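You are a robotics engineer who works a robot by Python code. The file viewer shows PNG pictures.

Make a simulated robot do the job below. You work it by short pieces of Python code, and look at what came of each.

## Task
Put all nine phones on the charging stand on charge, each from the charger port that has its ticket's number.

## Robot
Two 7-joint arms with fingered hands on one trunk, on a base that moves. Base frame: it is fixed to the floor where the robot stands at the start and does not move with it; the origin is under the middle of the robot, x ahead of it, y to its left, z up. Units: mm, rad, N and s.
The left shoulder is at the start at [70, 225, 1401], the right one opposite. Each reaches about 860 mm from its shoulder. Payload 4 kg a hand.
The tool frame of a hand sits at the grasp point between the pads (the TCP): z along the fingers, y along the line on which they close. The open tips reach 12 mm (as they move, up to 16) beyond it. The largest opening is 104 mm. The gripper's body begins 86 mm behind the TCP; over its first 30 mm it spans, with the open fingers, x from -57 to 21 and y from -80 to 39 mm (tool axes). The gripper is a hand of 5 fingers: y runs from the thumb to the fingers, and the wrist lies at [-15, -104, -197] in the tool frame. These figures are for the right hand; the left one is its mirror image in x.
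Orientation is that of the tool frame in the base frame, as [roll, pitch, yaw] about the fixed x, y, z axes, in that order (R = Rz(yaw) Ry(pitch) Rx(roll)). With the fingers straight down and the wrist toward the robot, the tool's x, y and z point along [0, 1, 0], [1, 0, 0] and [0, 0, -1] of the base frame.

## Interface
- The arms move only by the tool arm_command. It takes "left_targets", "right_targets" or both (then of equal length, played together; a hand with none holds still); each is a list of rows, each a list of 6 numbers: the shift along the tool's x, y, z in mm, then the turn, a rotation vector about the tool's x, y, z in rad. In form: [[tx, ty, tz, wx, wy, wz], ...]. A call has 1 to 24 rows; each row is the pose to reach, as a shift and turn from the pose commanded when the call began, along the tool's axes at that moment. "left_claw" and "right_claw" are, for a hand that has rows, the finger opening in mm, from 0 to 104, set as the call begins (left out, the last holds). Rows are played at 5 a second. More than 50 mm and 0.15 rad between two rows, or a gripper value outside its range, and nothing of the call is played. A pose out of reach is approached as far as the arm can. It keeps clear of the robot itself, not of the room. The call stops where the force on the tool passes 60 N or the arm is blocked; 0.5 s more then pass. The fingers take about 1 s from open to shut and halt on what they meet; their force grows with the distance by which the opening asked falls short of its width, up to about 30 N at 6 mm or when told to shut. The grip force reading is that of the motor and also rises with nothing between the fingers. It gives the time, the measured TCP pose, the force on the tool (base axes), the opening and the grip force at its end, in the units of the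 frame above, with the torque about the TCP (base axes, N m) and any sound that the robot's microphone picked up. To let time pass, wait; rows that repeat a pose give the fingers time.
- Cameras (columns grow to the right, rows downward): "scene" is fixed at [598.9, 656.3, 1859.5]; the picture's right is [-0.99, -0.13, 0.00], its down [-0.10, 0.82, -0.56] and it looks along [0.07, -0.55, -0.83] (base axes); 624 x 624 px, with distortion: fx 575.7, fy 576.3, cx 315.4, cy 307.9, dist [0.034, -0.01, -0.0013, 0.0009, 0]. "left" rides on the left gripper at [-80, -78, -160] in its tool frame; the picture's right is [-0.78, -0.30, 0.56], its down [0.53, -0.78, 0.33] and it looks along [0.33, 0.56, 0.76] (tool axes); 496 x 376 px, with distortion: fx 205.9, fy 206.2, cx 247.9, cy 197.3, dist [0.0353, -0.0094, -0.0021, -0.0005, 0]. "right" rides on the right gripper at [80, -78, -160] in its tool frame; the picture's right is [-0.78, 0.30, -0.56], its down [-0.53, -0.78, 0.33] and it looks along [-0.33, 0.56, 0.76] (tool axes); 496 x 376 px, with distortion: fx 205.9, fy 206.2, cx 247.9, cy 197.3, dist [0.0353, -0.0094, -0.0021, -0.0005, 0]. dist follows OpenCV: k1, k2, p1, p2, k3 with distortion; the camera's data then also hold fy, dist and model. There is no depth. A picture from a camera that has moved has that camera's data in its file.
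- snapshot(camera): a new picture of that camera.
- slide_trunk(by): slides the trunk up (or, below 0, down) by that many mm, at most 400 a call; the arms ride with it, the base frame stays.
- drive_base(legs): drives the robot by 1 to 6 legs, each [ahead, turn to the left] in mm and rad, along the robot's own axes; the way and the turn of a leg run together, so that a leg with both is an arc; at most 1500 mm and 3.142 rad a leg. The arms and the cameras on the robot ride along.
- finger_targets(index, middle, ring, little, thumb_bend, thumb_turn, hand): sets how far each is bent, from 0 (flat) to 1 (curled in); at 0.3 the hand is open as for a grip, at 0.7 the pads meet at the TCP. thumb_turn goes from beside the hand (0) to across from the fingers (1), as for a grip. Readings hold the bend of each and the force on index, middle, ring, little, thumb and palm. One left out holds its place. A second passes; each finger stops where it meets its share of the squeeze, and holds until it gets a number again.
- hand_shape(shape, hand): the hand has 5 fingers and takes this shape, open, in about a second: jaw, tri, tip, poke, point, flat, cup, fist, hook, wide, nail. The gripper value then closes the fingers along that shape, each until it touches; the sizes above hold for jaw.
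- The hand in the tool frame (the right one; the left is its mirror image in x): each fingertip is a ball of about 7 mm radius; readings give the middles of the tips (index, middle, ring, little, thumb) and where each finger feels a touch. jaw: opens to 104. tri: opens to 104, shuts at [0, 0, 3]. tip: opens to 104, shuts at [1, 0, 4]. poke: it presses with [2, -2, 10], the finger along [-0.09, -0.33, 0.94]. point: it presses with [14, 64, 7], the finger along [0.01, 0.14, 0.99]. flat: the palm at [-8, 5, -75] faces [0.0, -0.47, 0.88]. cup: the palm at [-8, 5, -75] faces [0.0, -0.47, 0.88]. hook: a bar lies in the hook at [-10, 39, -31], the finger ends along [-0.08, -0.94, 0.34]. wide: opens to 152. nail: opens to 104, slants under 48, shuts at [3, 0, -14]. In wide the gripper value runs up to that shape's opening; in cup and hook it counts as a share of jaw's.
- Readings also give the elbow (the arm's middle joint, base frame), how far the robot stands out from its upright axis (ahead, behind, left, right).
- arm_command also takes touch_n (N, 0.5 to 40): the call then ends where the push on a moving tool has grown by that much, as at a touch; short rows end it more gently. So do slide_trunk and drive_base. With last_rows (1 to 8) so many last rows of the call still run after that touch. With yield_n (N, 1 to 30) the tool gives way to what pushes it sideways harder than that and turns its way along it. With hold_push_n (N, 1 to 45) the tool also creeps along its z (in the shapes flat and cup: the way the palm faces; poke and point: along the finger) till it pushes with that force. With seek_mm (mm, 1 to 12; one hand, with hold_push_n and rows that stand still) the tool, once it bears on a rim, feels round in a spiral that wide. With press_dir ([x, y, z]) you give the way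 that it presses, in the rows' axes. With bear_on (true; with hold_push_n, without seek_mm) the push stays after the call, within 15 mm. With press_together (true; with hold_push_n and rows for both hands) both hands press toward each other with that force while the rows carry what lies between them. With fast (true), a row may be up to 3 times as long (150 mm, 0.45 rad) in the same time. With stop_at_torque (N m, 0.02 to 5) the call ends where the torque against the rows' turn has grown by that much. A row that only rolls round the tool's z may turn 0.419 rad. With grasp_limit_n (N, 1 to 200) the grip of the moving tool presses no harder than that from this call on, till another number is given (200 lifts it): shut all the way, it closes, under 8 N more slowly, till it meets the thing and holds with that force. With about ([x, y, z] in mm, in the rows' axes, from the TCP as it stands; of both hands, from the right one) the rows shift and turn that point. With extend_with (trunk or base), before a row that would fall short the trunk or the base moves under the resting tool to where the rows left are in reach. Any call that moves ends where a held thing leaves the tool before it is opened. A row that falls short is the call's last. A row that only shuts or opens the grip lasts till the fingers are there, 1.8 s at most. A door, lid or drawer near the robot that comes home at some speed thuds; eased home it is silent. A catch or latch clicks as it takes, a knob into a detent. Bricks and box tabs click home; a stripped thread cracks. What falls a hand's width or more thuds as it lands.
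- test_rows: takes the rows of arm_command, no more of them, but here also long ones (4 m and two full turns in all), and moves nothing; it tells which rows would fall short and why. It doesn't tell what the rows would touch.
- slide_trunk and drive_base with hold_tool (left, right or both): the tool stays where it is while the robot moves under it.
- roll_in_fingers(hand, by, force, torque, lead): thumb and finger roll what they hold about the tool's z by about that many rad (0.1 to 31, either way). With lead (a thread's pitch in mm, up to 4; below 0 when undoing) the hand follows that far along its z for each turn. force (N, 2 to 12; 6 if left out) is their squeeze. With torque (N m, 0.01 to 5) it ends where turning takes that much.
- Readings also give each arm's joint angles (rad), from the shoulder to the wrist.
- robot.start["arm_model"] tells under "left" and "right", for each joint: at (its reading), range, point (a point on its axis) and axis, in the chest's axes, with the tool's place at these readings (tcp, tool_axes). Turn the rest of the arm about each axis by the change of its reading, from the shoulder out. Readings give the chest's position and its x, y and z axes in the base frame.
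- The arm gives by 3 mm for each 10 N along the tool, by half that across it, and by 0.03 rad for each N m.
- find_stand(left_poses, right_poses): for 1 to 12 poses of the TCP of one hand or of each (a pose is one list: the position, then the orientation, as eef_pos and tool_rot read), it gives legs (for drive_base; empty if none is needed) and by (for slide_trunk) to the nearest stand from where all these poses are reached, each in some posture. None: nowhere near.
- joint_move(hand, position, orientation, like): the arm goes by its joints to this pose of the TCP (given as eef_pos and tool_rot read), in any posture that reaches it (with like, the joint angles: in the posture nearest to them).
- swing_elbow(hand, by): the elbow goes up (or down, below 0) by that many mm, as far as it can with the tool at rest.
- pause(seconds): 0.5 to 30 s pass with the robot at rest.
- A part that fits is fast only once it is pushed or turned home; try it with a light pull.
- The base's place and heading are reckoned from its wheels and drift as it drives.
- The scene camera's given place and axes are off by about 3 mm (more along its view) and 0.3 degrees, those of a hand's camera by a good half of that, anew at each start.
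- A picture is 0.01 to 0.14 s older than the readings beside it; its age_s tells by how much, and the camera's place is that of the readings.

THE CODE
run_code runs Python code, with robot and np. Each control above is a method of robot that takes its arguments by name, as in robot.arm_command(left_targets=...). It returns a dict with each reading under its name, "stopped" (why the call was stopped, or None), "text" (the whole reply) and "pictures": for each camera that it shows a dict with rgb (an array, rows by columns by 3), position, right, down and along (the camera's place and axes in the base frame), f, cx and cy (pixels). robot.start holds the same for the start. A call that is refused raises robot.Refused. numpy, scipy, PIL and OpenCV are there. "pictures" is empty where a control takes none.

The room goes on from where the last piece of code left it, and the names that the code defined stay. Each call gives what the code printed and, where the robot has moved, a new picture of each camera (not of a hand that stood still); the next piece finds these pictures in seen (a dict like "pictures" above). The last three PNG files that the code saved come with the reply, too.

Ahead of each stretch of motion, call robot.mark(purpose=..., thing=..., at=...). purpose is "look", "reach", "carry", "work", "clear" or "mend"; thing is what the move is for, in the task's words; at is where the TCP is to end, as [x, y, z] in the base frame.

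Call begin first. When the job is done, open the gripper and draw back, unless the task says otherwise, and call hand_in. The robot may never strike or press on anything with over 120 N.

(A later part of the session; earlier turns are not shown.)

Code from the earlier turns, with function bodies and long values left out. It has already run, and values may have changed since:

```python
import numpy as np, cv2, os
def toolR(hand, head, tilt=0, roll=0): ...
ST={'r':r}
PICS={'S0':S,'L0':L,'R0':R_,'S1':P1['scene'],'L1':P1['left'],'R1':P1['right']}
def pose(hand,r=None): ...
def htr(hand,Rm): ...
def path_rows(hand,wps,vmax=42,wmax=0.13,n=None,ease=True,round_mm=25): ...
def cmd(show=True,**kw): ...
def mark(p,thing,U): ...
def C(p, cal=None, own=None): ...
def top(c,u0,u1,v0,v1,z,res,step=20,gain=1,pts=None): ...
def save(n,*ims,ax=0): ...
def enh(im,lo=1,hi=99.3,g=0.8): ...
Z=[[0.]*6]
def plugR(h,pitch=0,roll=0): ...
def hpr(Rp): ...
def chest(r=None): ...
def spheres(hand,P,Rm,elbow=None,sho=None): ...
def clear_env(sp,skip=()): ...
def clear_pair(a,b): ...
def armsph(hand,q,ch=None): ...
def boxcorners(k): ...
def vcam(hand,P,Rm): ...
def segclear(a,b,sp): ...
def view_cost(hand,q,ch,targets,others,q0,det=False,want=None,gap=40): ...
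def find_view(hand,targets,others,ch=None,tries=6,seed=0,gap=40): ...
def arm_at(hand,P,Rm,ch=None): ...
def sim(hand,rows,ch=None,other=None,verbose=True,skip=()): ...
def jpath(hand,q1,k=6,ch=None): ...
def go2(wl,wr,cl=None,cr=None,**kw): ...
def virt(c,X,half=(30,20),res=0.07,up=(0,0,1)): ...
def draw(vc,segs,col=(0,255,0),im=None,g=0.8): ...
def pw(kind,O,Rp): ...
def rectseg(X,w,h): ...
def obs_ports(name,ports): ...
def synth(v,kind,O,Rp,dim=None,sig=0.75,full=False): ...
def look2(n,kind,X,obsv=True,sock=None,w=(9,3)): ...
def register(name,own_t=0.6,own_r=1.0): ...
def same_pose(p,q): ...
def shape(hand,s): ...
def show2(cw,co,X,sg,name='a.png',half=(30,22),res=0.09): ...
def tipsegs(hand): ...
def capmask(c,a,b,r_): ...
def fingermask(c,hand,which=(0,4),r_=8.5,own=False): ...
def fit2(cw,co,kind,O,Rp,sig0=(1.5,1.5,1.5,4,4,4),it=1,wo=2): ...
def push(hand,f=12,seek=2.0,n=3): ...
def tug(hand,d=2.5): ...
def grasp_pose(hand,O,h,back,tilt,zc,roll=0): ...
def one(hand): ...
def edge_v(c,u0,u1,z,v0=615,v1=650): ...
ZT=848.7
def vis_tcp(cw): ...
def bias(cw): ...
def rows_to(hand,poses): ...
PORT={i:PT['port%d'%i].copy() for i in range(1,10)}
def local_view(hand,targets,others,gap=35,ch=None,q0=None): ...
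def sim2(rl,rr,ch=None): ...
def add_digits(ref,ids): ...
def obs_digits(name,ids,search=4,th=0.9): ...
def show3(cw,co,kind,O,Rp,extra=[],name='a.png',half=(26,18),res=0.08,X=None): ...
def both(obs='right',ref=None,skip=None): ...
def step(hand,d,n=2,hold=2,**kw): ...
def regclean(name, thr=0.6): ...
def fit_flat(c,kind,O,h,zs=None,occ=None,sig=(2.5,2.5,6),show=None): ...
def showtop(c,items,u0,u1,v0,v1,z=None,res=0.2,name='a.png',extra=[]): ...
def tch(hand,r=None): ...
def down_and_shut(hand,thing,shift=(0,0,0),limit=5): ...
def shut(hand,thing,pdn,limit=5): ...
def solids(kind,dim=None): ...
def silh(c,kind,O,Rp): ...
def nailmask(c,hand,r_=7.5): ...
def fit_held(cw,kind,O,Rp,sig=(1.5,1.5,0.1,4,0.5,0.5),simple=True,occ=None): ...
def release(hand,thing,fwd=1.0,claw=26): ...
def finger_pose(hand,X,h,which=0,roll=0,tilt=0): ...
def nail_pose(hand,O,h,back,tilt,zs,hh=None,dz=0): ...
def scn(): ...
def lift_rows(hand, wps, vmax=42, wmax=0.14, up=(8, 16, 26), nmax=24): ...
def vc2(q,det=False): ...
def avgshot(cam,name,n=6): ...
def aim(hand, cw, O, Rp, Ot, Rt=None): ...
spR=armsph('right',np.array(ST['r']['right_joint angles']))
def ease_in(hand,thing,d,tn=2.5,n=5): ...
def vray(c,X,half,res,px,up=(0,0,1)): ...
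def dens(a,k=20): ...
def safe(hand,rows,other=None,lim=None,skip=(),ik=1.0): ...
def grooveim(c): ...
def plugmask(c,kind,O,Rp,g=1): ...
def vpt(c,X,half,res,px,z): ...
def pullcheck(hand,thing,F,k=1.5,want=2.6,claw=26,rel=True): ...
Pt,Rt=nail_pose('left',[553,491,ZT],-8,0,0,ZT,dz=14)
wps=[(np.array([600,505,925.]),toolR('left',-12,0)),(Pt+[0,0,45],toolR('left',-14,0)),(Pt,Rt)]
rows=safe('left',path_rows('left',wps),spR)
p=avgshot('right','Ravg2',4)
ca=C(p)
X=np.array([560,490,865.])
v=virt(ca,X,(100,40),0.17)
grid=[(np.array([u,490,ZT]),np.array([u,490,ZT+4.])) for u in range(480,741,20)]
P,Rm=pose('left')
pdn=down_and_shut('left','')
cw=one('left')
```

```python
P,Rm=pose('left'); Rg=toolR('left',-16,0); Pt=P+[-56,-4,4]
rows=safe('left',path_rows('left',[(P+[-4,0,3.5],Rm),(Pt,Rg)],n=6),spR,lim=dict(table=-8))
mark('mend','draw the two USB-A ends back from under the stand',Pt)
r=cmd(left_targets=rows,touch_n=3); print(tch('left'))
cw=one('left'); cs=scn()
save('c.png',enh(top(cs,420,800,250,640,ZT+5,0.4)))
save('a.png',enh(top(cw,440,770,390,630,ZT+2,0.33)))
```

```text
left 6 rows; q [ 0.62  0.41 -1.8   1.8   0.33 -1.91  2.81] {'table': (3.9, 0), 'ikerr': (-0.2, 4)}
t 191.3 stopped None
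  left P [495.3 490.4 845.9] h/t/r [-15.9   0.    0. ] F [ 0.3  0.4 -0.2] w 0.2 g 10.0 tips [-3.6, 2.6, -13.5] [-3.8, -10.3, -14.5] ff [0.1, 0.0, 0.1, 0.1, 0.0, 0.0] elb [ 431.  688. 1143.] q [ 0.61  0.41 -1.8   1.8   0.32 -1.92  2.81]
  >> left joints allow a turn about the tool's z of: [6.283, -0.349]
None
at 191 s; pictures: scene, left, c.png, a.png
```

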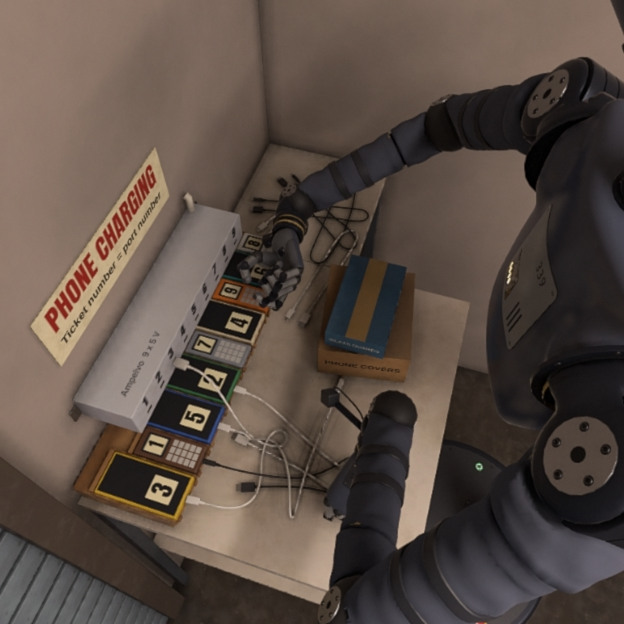

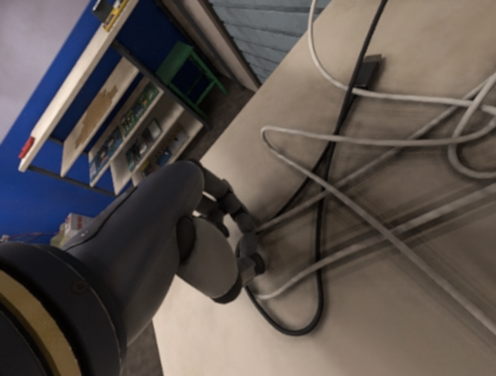

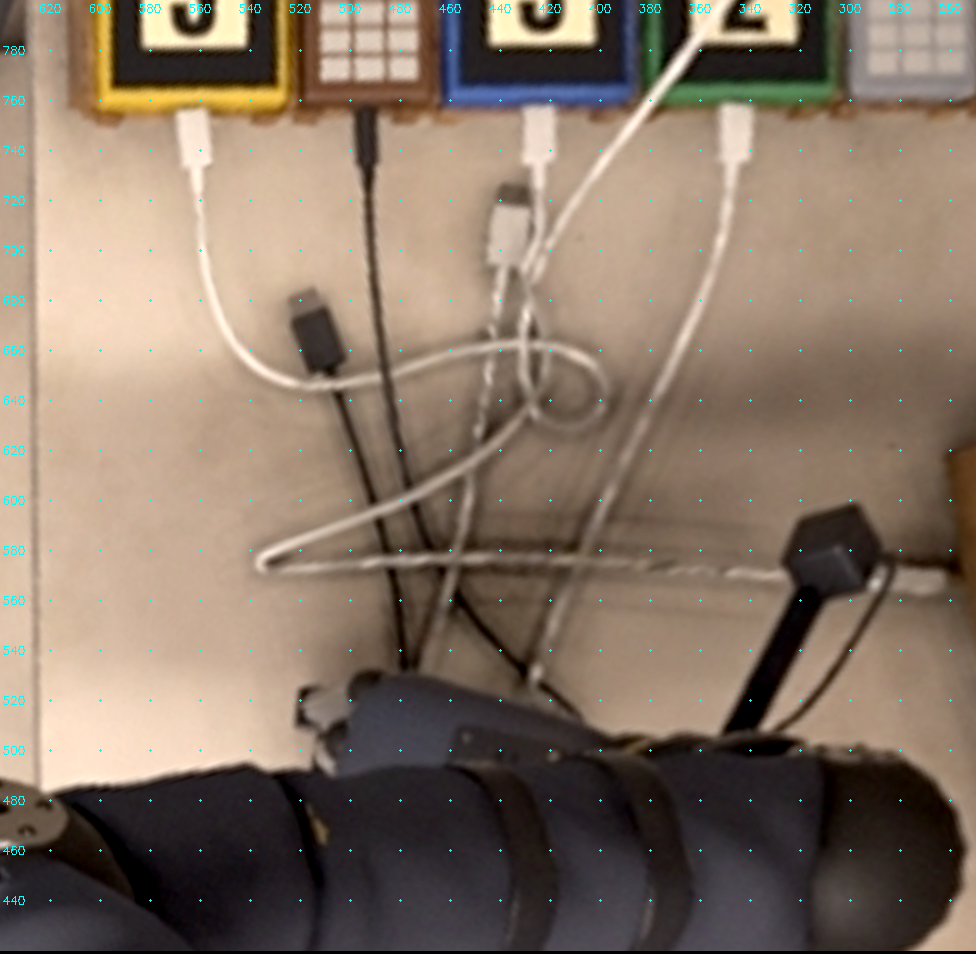

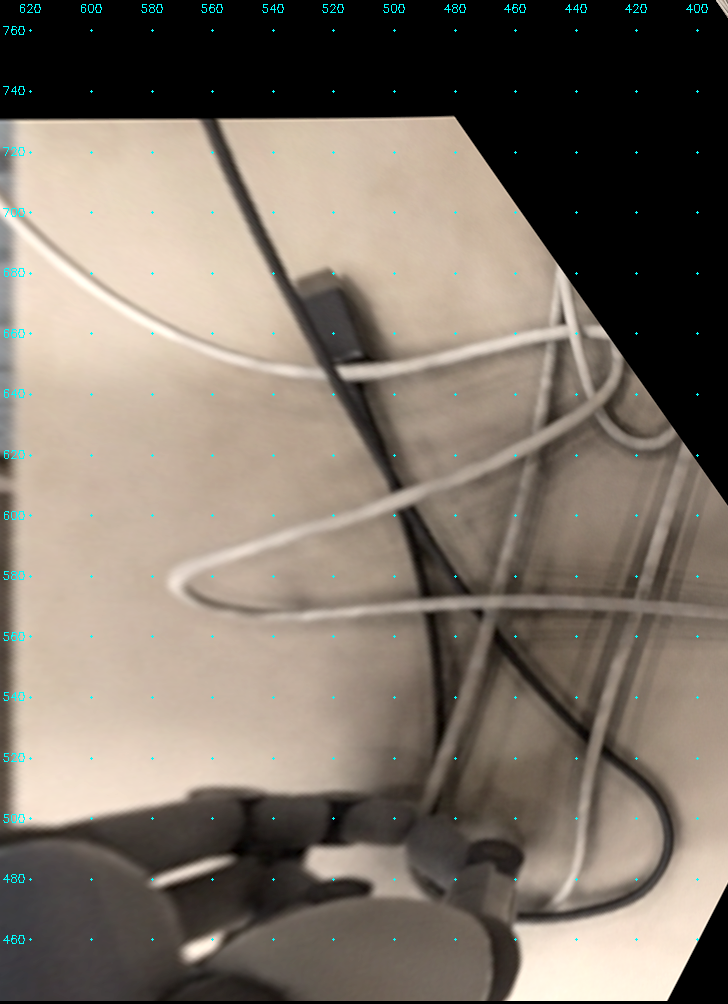

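```python
for k,p in PICS.items():
    if p['cam']=='right' and 'tcp' in p: print(k,C(p)['position'].round(0),end='; ')
print()
for k,p in PICS.items():
    if p['cam']=='left' and 'tcp' in p and p['tcp'][0][2]>960: print(k,p['tcp'][0].round(1),htr('left',p['tcp'][1]).round(0),p['tips'][4])
```

```text
R7 [ 691.  219. 1014.]; R8 [694. 234. 956.]; R9 [694. 234. 956.]; R10 [694. 234. 956.]; R11 [694. 234. 956.]; R12 [694. 234. 956.]; R13 [694. 234. 956.]; R14 [694. 234. 956.]; R15 [694. 234. 956.]; R16 [694. 234. 956.]; R20 [733. 205. 972.]; R21 [733. 205. 972.]; R22 [777.  66. 969.]; R23 [777.  66. 969.]; R24 [777.  66. 969.]; R25 [777.  66. 969.]; R26 [777.  66. 969.]; R27 [777.  66. 969.]; R28 [777.  66. 969.]; R29 [777.  66. 969.]; R30 [777.  66. 969.]; R48 [763.  10. 995.]; R50 [770.  81. 968.]; Ravg [770.  81. 968.]; R51 [770.  81. 968.]; R52 [770.  81. 968.]; R53 [770.  81. 968.]; R54 [770.  81. 968.]; Ravg2 [769.  80. 968.]; R72 [770.  81. 968.]; R73 [770.  81. 968.]; R74 [770.  81. 968.]; R75 [770.  81. 968.]; R76 [770.  81. 968.]; 
L20 [ 789.4  391.4 1006.3] [-0. 20.  0.] [1.0, -10.5, 0.5]
L21 [ 809.2  393.6 1007.7] [ 4. 12. -1.] [1.3, -8.7, 2.7]
L22 [771.8 402.7 966.2] [-10.  16.   0.] [-0.6, -56.6, 3.9]
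L27 [795.3 389.9 983.6] [-0. 15.  1.] [-3.5, -13.7, -16.7]
L28 [805.2 389.1 983.7] [-0. 15.  0.] [-2.6, -12.4, -16.3]
L29 [808.1 389.3 983.3] [-0. 14.  0.] [-2.6, -12.4, -16.3]
L30 [815.7 389.4 983.4] [-0. 14.  0.] [-0.7, -11.3, -16.4]
at 191 s; pictures: none, as the robot has not moved
```

```python
l,rr_=C(PICS['L28']),C(PICS['R28']); Pq,Rq=PICS['L28']['tcp']
Xq=Pq+Rq@np.array([0,-25,-20.]); vl=virt(l,Xq,(45,45),0.15,up=(0,1,0)); vr=virt(rr_,Xq,(45,45),0.15)
def axes(c):
    sg=[]
    for y in (-30,-38,-46,-54): sg.append((Pq+Rq@np.array([-1,y,-7.2]),Pq+Rq@np.array([-1,y,-27.2])))
    return sg
nb=silh(rr_,'A',PORT[4],plugR(0))
save('a.png',np.concatenate([draw(vl,[]),draw(vr,[])],1),np.concatenate([draw(vl,axes(l),(255,0,0),draw(vl,silh(l,'A',PORT[4]-[PORT[4][0]-(Pq[0]+15),0,0],plugR(0)))),draw(vr,axes(rr_),(255,0,0),draw(vr,silh(rr_,'A',PORT[4]-[PORT[4][0]-(Pq[0]+15),0,0],plugR(0))))],1))
```

```text
at 191 s; pictures: a.png
```

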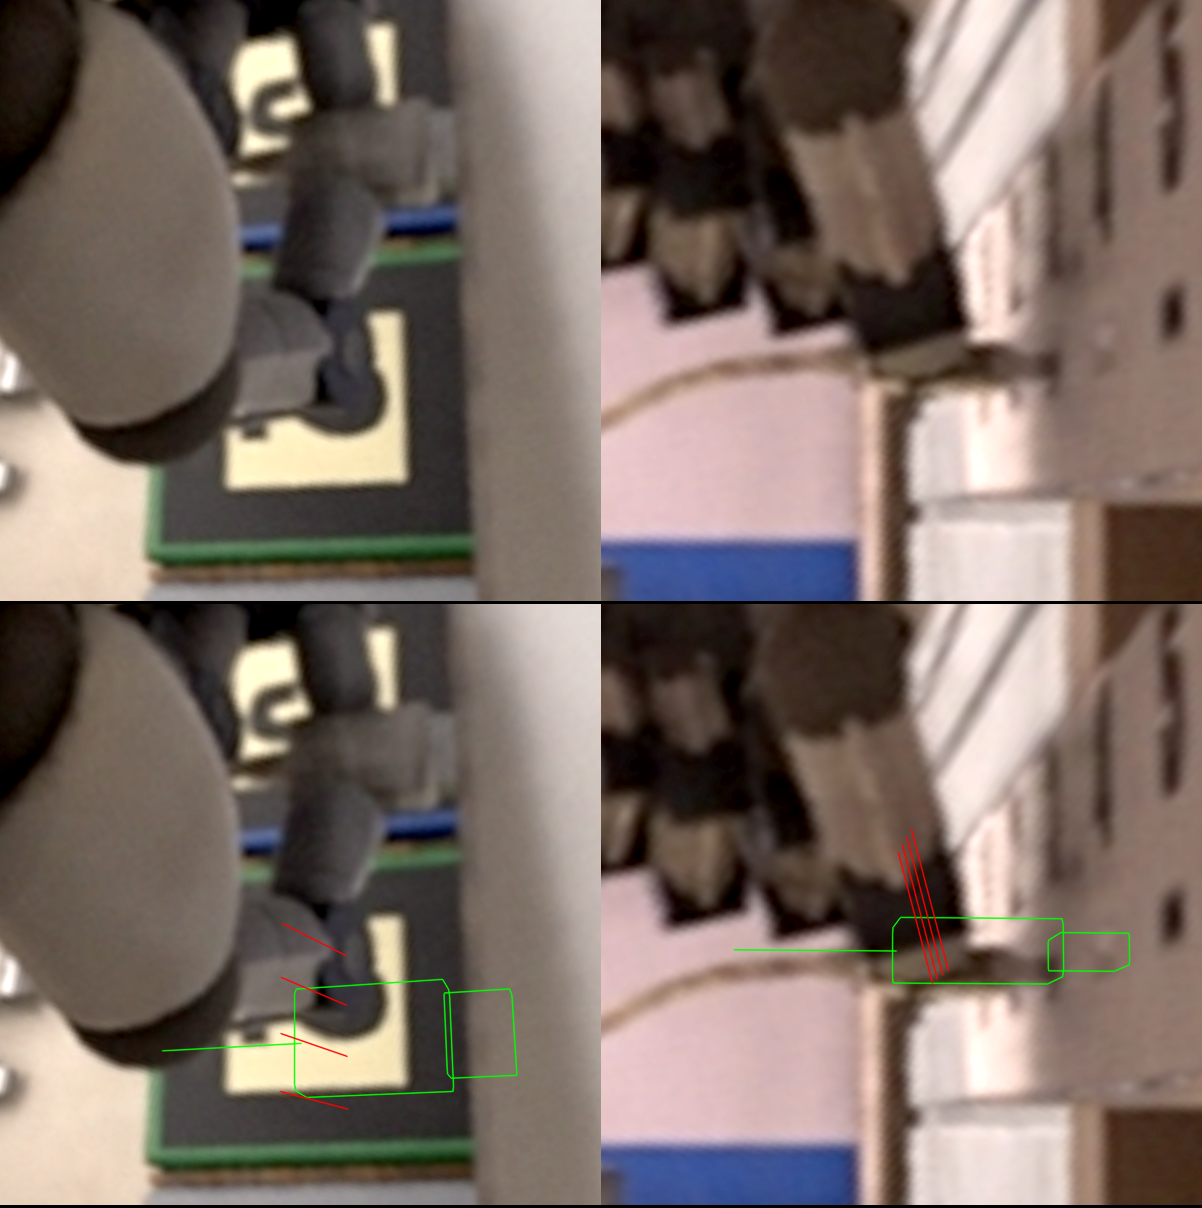

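```python
cs=scn(); OA=np.array([673,519,ZT+4]); hA=17
Pg,Rg=nail_pose('left',OA,hA,15.5,13,ZT,hh=12); Rg=toolR('left',12,13,-2); print(arm_at('left',Pg,Rg)[:2])
P,Rm=pose('left'); Ph=Pg+[6,16,58]; print(arm_at('left',Ph,Rg)[:2])
wps=[(P+[0,0,25],Rm),(np.array([540,500,918.]),toolR('left',-18,0)),(np.array([620,522,922.]),toolR('left',-2,6)),(Ph,Rg)]
rows=path_rows('left',[(P+[0,0,0.5],Rm)],n=1)*2+path_rows('left',wps); rows=safe('left',rows,spR)
mark('reach','black cable, USB-A plug for port 1',Pg); cmd(left_targets=rows,left_claw=26.)
cw=one('left'); save('a.png',enh(top(cw,590,750,420,600,ZT+4,0.2)))
```

```text
(array([ 0.69,  0.28, -1.51,  1.34,  0.4 , -1.77,  2.94]), np.float64(0.04933079820104669))
(array([ 0.76,  0.37, -1.47,  1.54,  0.46, -1.9 ,  2.92]), np.float64(0.04088606462455337))
left 11 rows; q [ 0.78  0.38 -1.51  1.54  0.49 -1.88  2.95] {'table': (2.7, 0), 'ikerr': (-0.2, 10)}
t 194.5 stopped None
  left P [664.8 533.1 902.6] h/t/r [12.2 12.7 -2. ] F [-0.4  0.   0.8] w 26.5 g 0.0 tips [-2.2, 20.8, -13.3] [-2.8, -21.4, -14.8] ff [0.0, 0.0, 0.0, 0.1, 0.0, 0.1] elb [ 479.  686. 1177.] q [ 0.78  0.38 -1.5   1.55  0.49 -1.89  2.94]
  >> left joints allow a turn about the tool's z of: [6.283, -0.349]
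L85 own [1.2  0.69 1.76 0.36 0.66 1.46] rms px 0.20
at 195 s; pictures: scene, left, a.png
```

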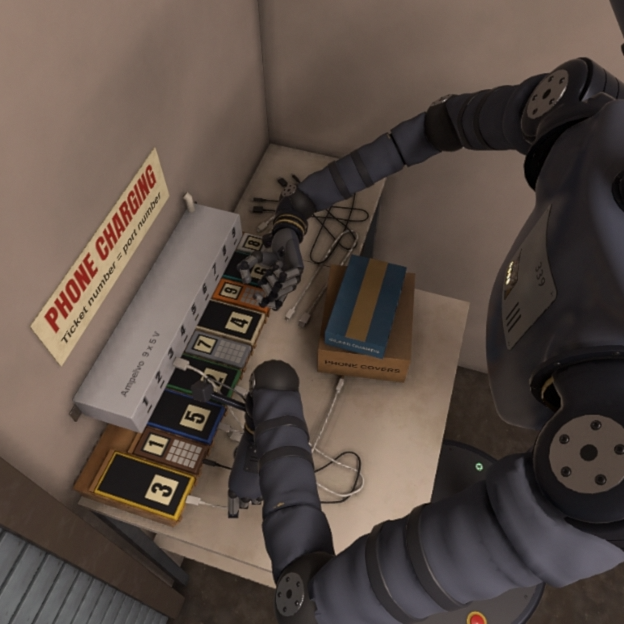

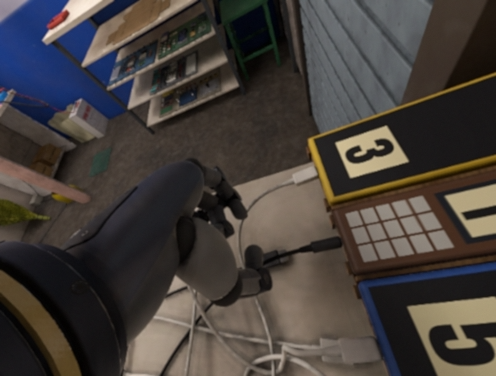

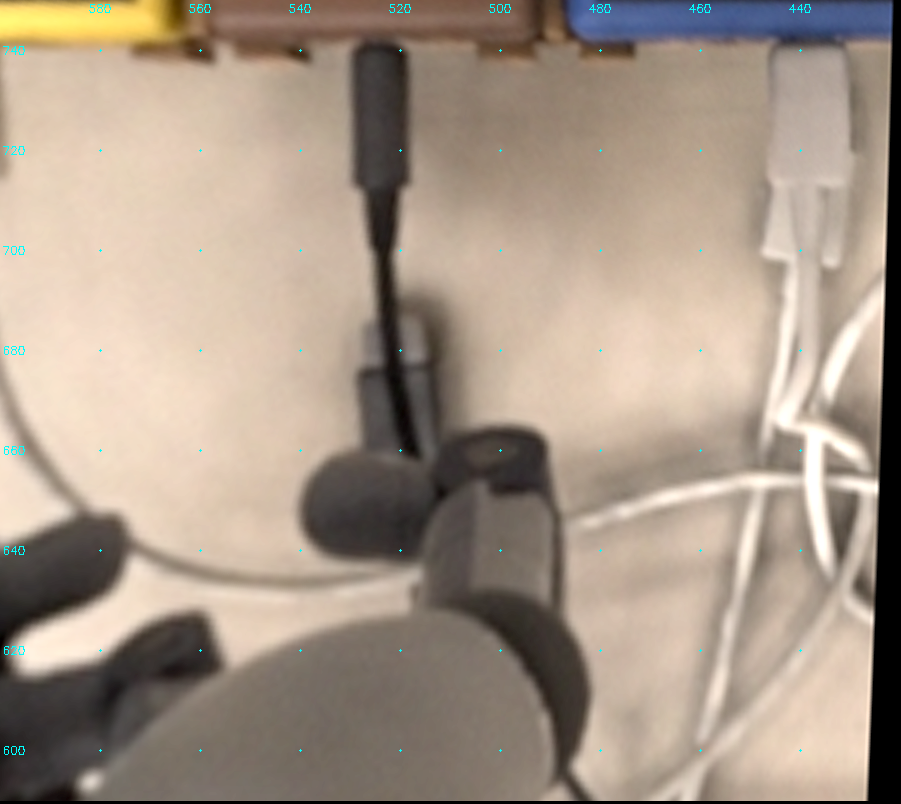

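```python
occ=fingermask(cw,'left',r_=9)|capmask(cw,np.array([700,511,904.]),np.array([650,502,878.]),2.5)
OA,RA=fit_flat(cw,'A',[676,521],3,occ=occ); showtop(cw,[('A',OA,RA)],630,700,490,560,res=0.15,name='a.png')
hA=hpr(RA)[0]; b=bias(cw); print(b)
Rg=toolR('left',hA,13,-2); G=OA-RA[:,0]*15.5; G[2]=ZT+1.3+2.5*np.sin(np.radians(13))+0.2
Pg=G-Rg@np.array([-1,-1.3,-7.2]); print(Pg)
rows=safe('left',path_rows('left',[(Pg+b+[2,12,20],Rg),(Pg+b+[0,1,11],Rg),(Pg+b+[0,0,4],Rg)],n=5),spR)
cmd(left_targets=rows+[rows[-1]]); print(tch('left'))
cw=one('left'); showtop(cw,[('A',OA,RA)],610,730,460,580,res=0.2,name='b.png',extra=tipsegs('left'))
```

```text
fit [678.66 521.64 852.7    9.93   0.     0.  ] sd [0.13 0.09 0.02 0.4  0.05 0.05] rms 5.8
[-0.26 -0.47  1.81]
[663.84 520.11 843.48]
left 5 rows; q [ 0.73  0.3  -1.55  1.37  0.43 -1.76  2.93] {'table': (5.3, 4), 'ikerr': (-0.3, 3)}
t 196.0 stopped None
  left P [663.8 519.4 849.5] h/t/r [ 9.8 13.2 -2.2] F [1.1 0.7 1.6] w 26.6 g 0.0 tips [-2.2, 20.8, -13.3] [-2.3, -21.3, -14.7] ff [0.0, 0.1, 0.0, 0.0, 0.0, 0.1] elb [ 475.  659. 1161.] q [ 0.73  0.3  -1.55  1.37  0.43 -1.76  2.93]
  >> left joints allow a turn about the tool's z of: [2.967, -1.047]
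None
L86 own [1.13 0.7  1.11 2.24 0.13 0.65] rms px 0.19
at 196 s; pictures: scene, left, a.png, b.png
```

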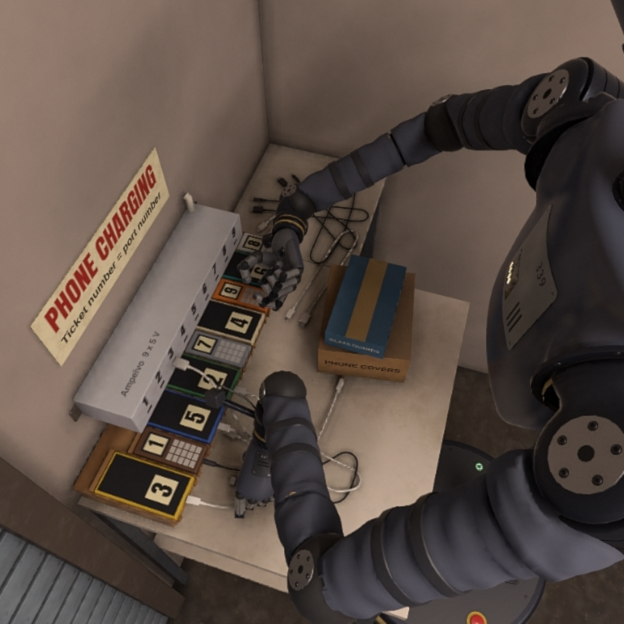

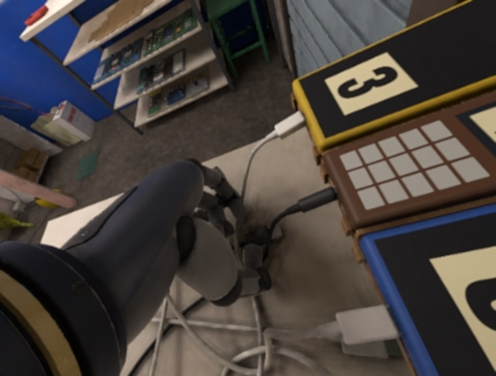

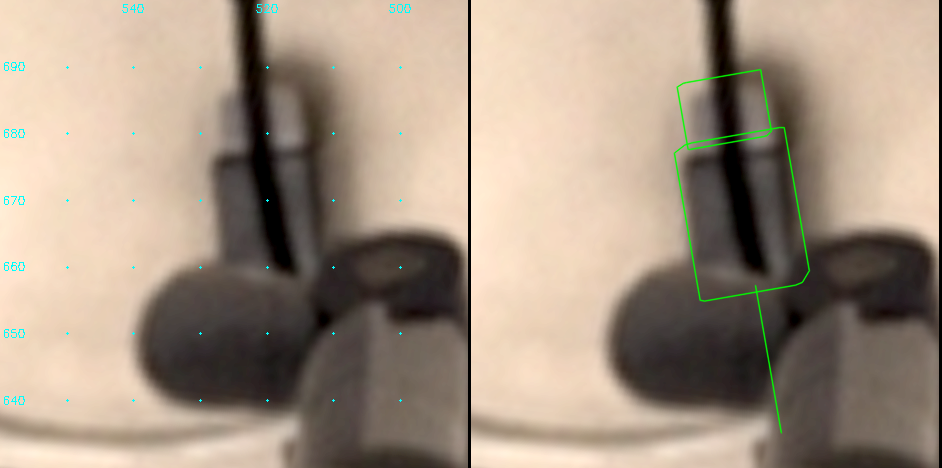

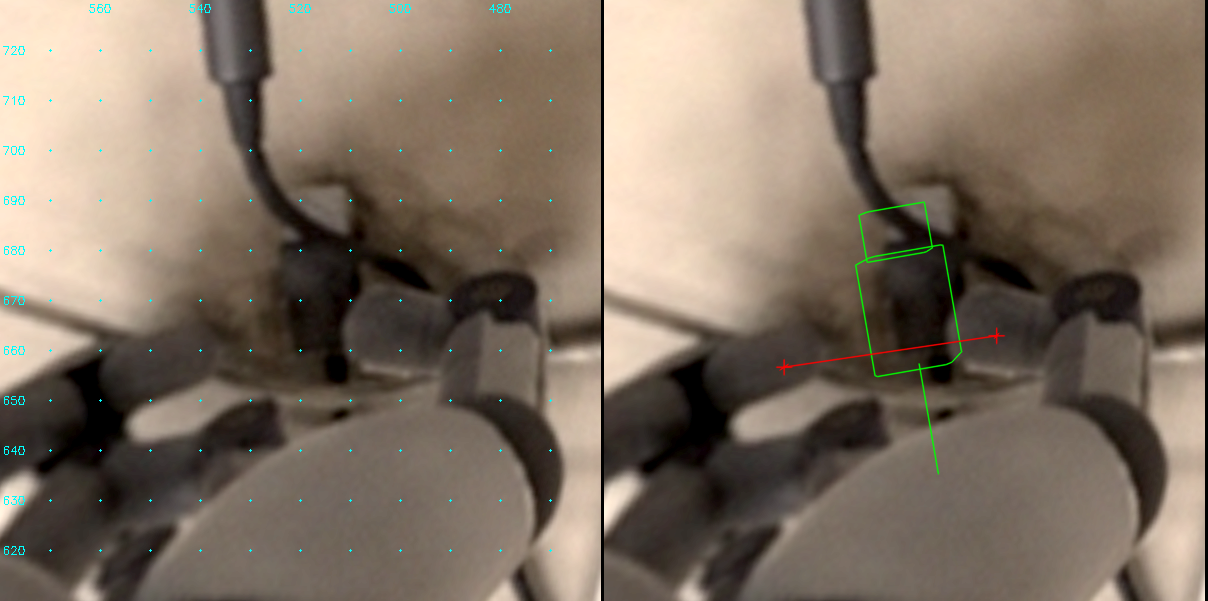

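```python
occ=fingermask(cw,'left',r_=8)
OA=np.array([682,516,ZT+4]); RA=plugR(7)
vl=virt(cw,OA-RA[:,0]*8,(30,22),0.1,up=(0,1,0)); vl2=dict(vl); vl2['rgb']=np.clip((vl['rgb']/255.)**0.6*380-20,0,255).astype(np.uint8)
save('a.png',draw(vl2,[]),draw(vl2,silh(cw,'A',OA,RA)),ax=1)
G=OA-RA[:,0]*15; P,Rm=pose('left'); sh=G-Rm@np.array([-1,-1.3,-7.2])+bias(cw)-P; sh[2]=0; print(sh)
pdn=down_and_shut('left','',sh); print(ST['r']['left_wrist_torque'])
cw=one('left'); showtop(cw,[('A',OA,RA)],610,730,460,580,res=0.2,name='b.png',extra=tipsegs('left'))
```

```text
[ 3.26 -4.76  0.  ]
 down [668.  513.9 848.7] Fz [0.79, 0.83, 2.17] ff [0.0, 0.0, 0.0, 0.0, 0.1, 0.0] touch None z None
[-0.03, 0.01, -0.01]
L87 own [0.79 1.11 1.27 3.59 0.03 0.75] rms px 0.22
at 197 s; pictures: scene, left, a.png, b.png
```

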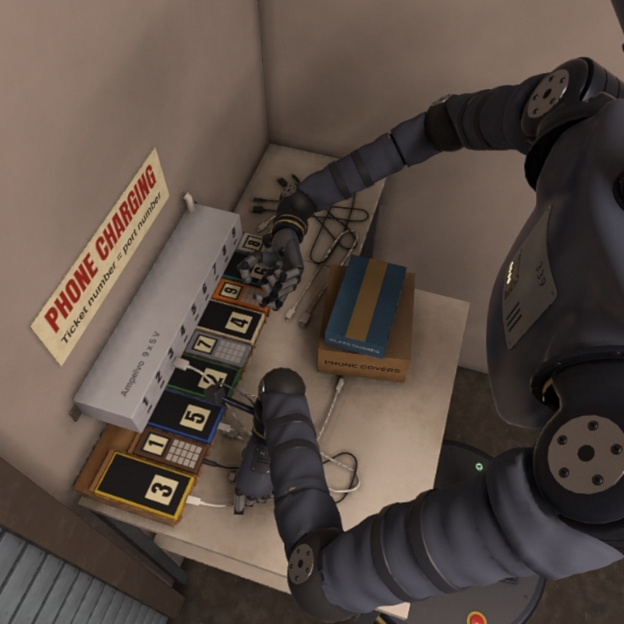

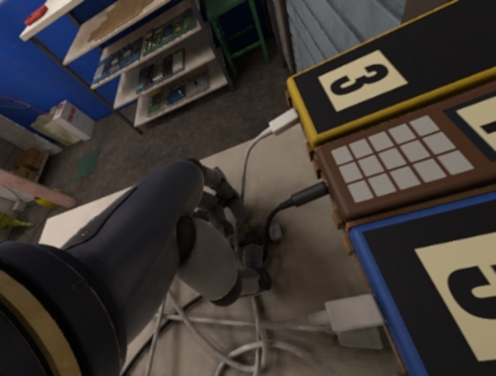

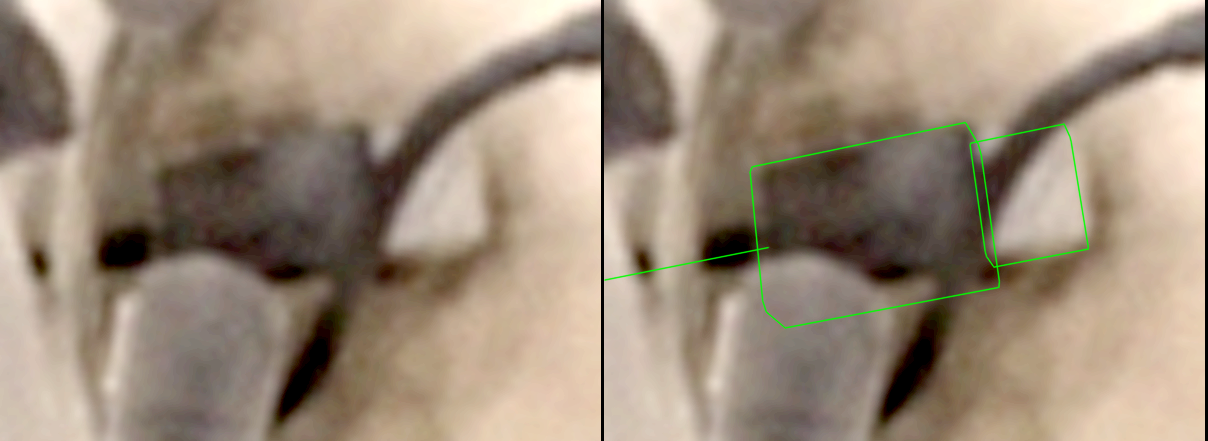

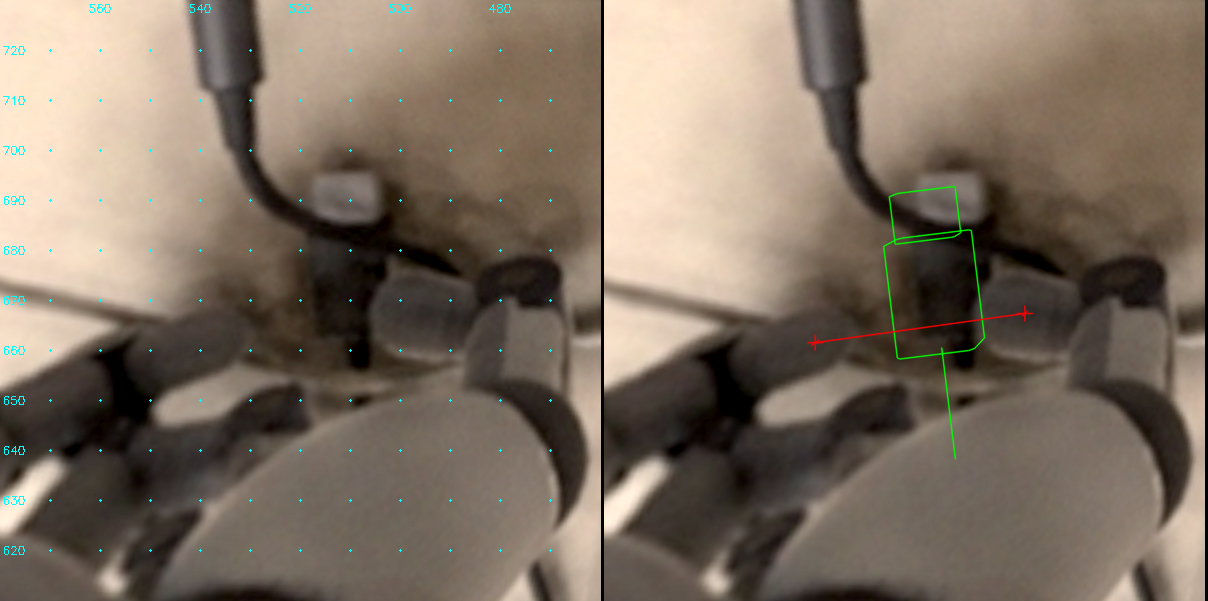

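```python
p=avgshot('right','Ravg2',4); p['own']=PICS['R50']['own']; ca=C(p)
X=np.array([670,500,875.]); v=virt(ca,X,(75,45),0.125)
grid=[(np.array([u,490,ZT]),np.array([u,490,ZT+4.])) for u in range(600,741,20)]
save('c.png',draw(v,grid,(255,0,0)))
p=avgshot('left','Lavg5',4); p['own']=PICS[cw['name']]['own']; cl=C(p)
im=top(cl,580,730,430,600,ZT+6,0.17); save('a.png',np.clip((im/255.)**0.6*380-30,0,255).astype(np.uint8))
cs=scn(); save('b.png',enh(top(cs,440,780,330,640,ZT+5,0.4)))
```

```text
at 197 s; pictures: c.png, a.png, b.png
```

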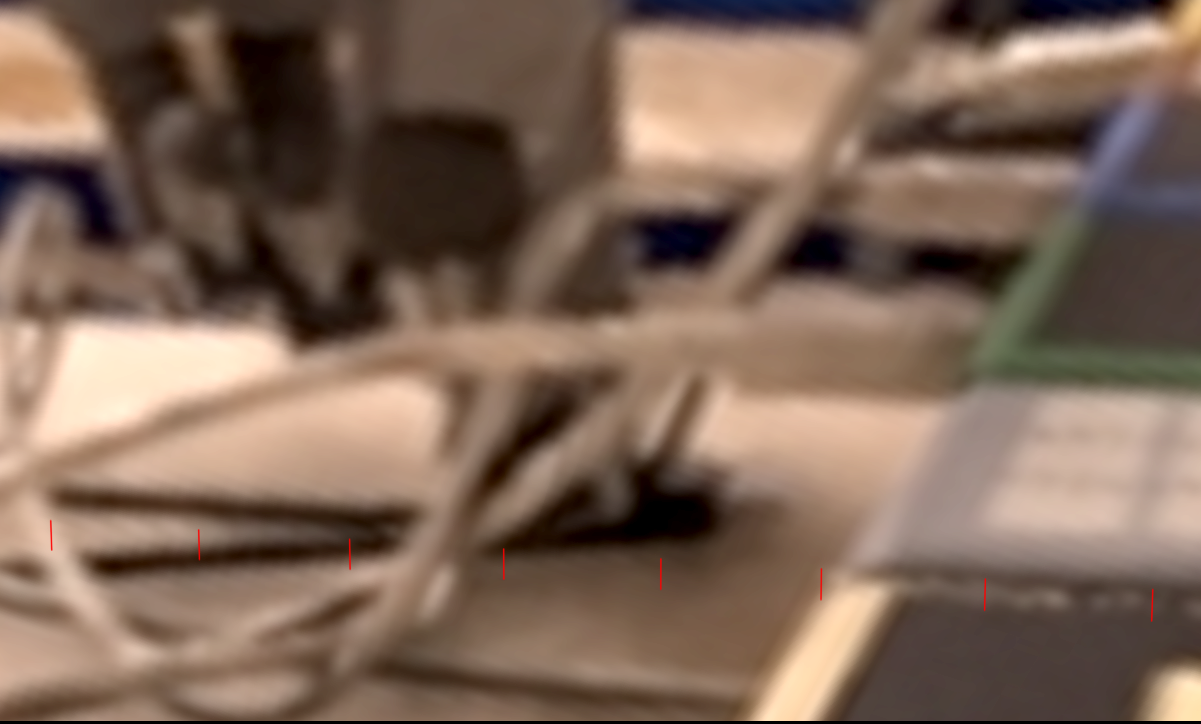

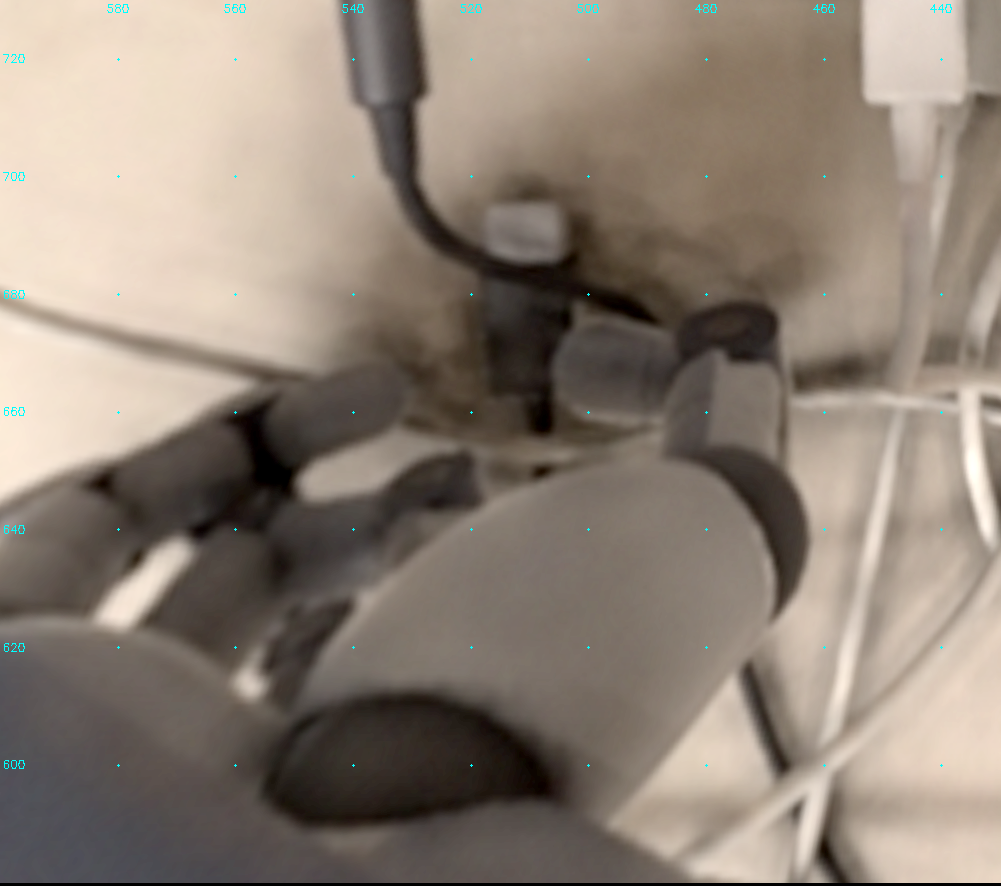

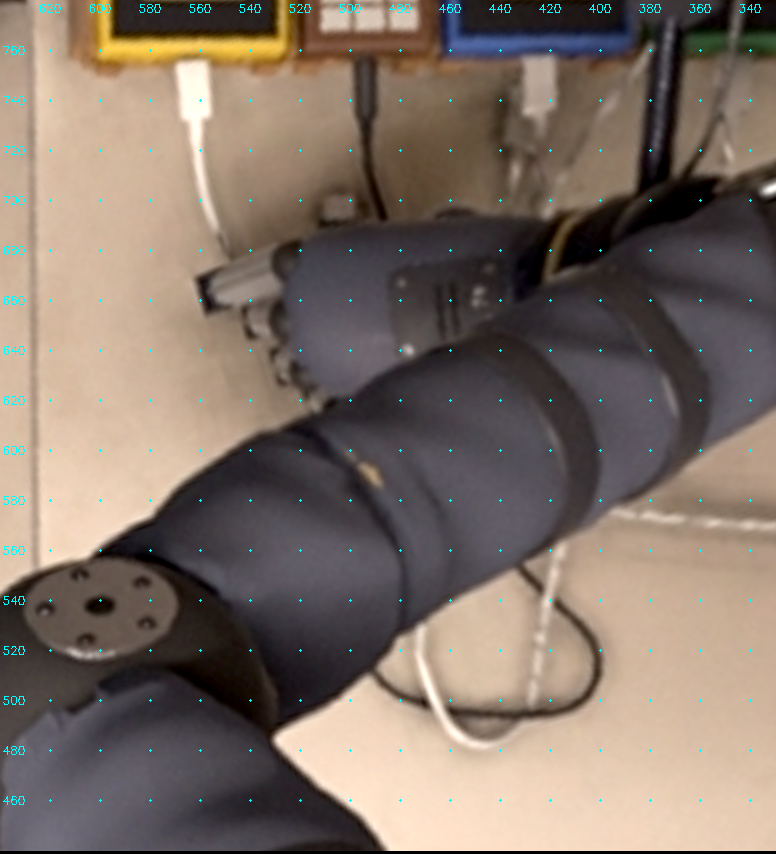

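```python
P,Rm=pose('left'); Rg=toolR('left',5,13,-2)
N0=P+Rm@np.array([-1,-1.3,-7.2]); f=lambda d:N0+np.array(d)-Rg@np.array([-1,-1.3,-7.2])
rows=safe('left',path_rows('left',[(P+[0.5,0,6],Rm),(f([6,-1.5,6]),Rg),(f([6,-2.5,-1.5]),Rg)],n=5),spR,lim=dict(table=-8))
r=cmd(left_targets=rows+[rows[-1]]*2); print(r.get('left_mean force'),r['left_wrist_torque'],tch('left'))
cw=one('left'); im=top(cw,620,730,450,580,ZT+6,0.17); save('a.png',np.clip((im/255.)**0.6*380-30,0,255).astype(np.uint8))
```

```text
left 5 rows; q [ 0.75  0.28 -1.58  1.35  0.41 -1.71  2.87] {'table': (3.1, 4), 'ikerr': (-0.1, 1)}
t 198.8 stopped None
  left P [672.4 510.7 848.7] h/t/r [ 5.  13.1 -2.4] F [0.3 0.1 6. ] w 27.5 g 0.1 tips [-2.5, 21.3, -13.6] [-2.9, -20.3, -15.5] ff [0.1, 0.0, 0.1, 0.0, 4.4, 0.0] elb [ 476.  658. 1165.] q [ 0.74  0.29 -1.57  1.36  0.4  -1.72  2.87]
  >> left joints allow a turn about the tool's z of: [2.793, -1.047]
[-0.37, 0.29, 4.84] [-0.07, 0.01, 0.01] {4: [0.8, -13.7, -9.1]}
L89 own [ 1.08 -0.49  1.37  2.1   1.02  2.08] rms px 0.13
at 199 s; pictures: scene, left, a.png
```

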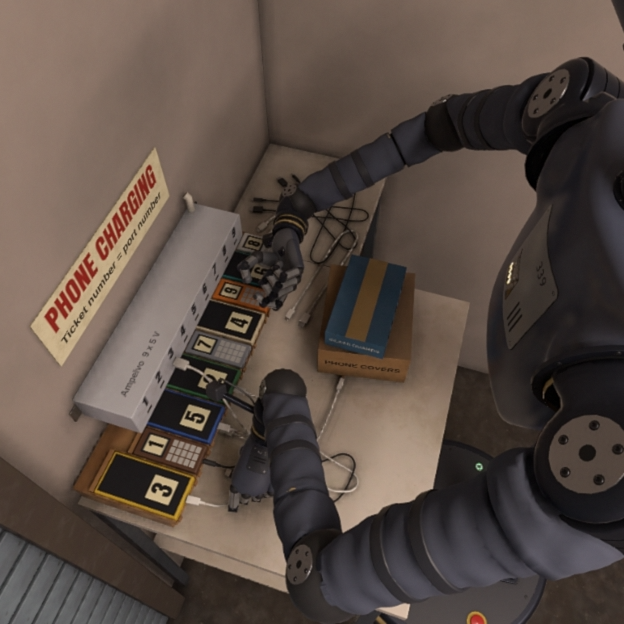

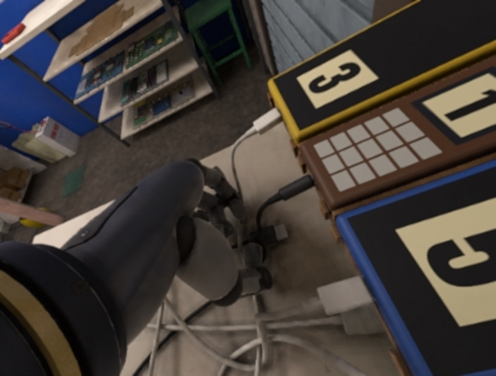

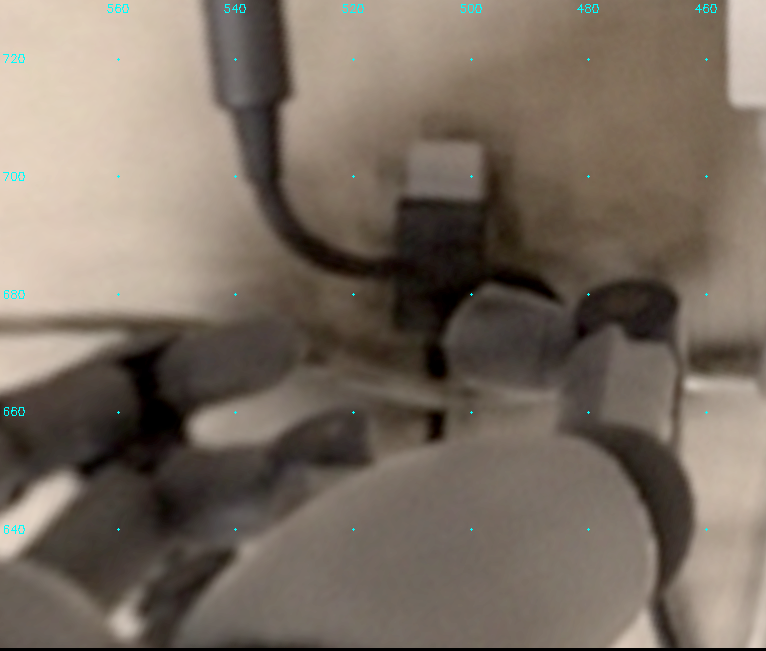

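```python
OA=np.array([696,505.3,ZT+4]); RA=plugR(0.5); P,Rm=pose('left'); b=bias(cw); print(b)
Rg=toolR('left',1,13,-2); G=OA-RA[:,0]*14; G[2]=ZT+1.3+0.7; Pg=G-Rg@np.array([-1,-1.3,-7.2])+b; print(Pg)
rows=safe('left',path_rows('left',[(P+[0,0,13],Rm),(Pg+[0,0,18],Rg),(Pg+[0,0,9],Rg)],n=5),spR,lim=dict(table=-8))
r=cmd(left_targets=rows+[rows[-1]]); print(r.get('left_mean force'),r['left_wrist_torque'],tch('left'))
cw=one('left'); showtop(cw,[('A',OA,RA)],630,740,455,565,res=0.2,name='b.png',extra=tipsegs('left'))
```

```text
[-1.25 -1.34  0.74]
[681.38 504.89 844.15]
left 5 rows; q [ 0.76  0.28 -1.59  1.37  0.39 -1.7   2.82] {'table': (9.1, 4), 'stand': (42.0, 4), 'ikerr': (-0.1, 3)}
t 200.4 stopped None
  left P [682.8 506.1 850.7] h/t/r [ 0.8 12.8 -1.6] F [-0.5  0.   1.1] w 26.2 g 0.1 tips [-2.1, 20.0, -14.0] [-3.1, -20.8, -14.8] ff [0.1, 0.0, 0.0, 0.0, 0.1, 0.1] elb [ 483.  651. 1164.] q [ 0.76  0.28 -1.58  1.35  0.38 -1.7   2.81]
  >> left joints allow a turn about the tool's z of: [2.618, -1.222]
None [-0.04, 0.0, -0.01] None
L90 own [-0.62 -0.36  0.8  -0.2   2.74  0.78] rms px 0.32
at 200 s; pictures: scene, left, b.png
```

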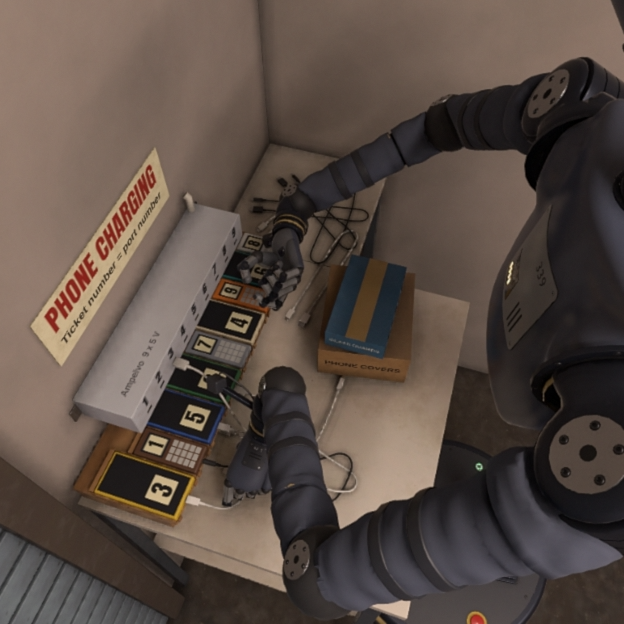

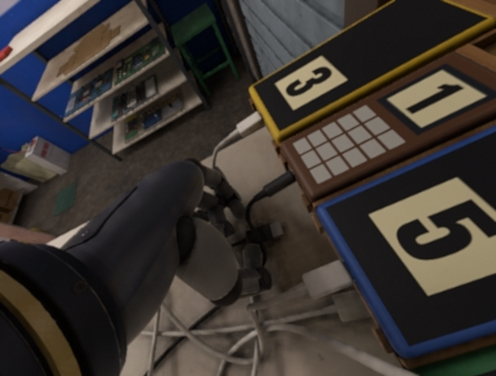

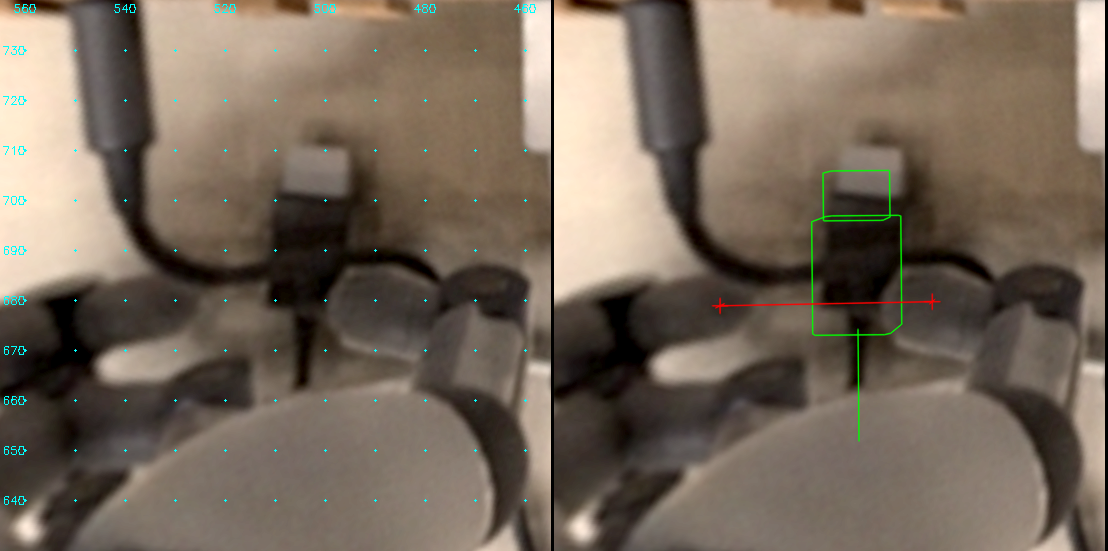

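```python
pdn=down_and_shut('left','',[5.5,-3.6,-2.0]); print(ST['r']['left_wrist_torque'])
cw=one('left'); showtop(cw,[],630,740,455,565,res=0.2,name='b.png',extra=tipsegs('left'))
```

```text
down [687.1 502.  848.7] Fz [0.14, 1.14, 1.18] ff [0.0, 0.0, 0.1, 0.0, 0.0, 0.0] touch None z None
[-0.07, -0.01, -0.01]
L91 own [ 0.08 -0.27  0.52 -1.83  2.88  3.6 ] rms px 0.33
at 202 s; pictures: scene, left, b.png
```

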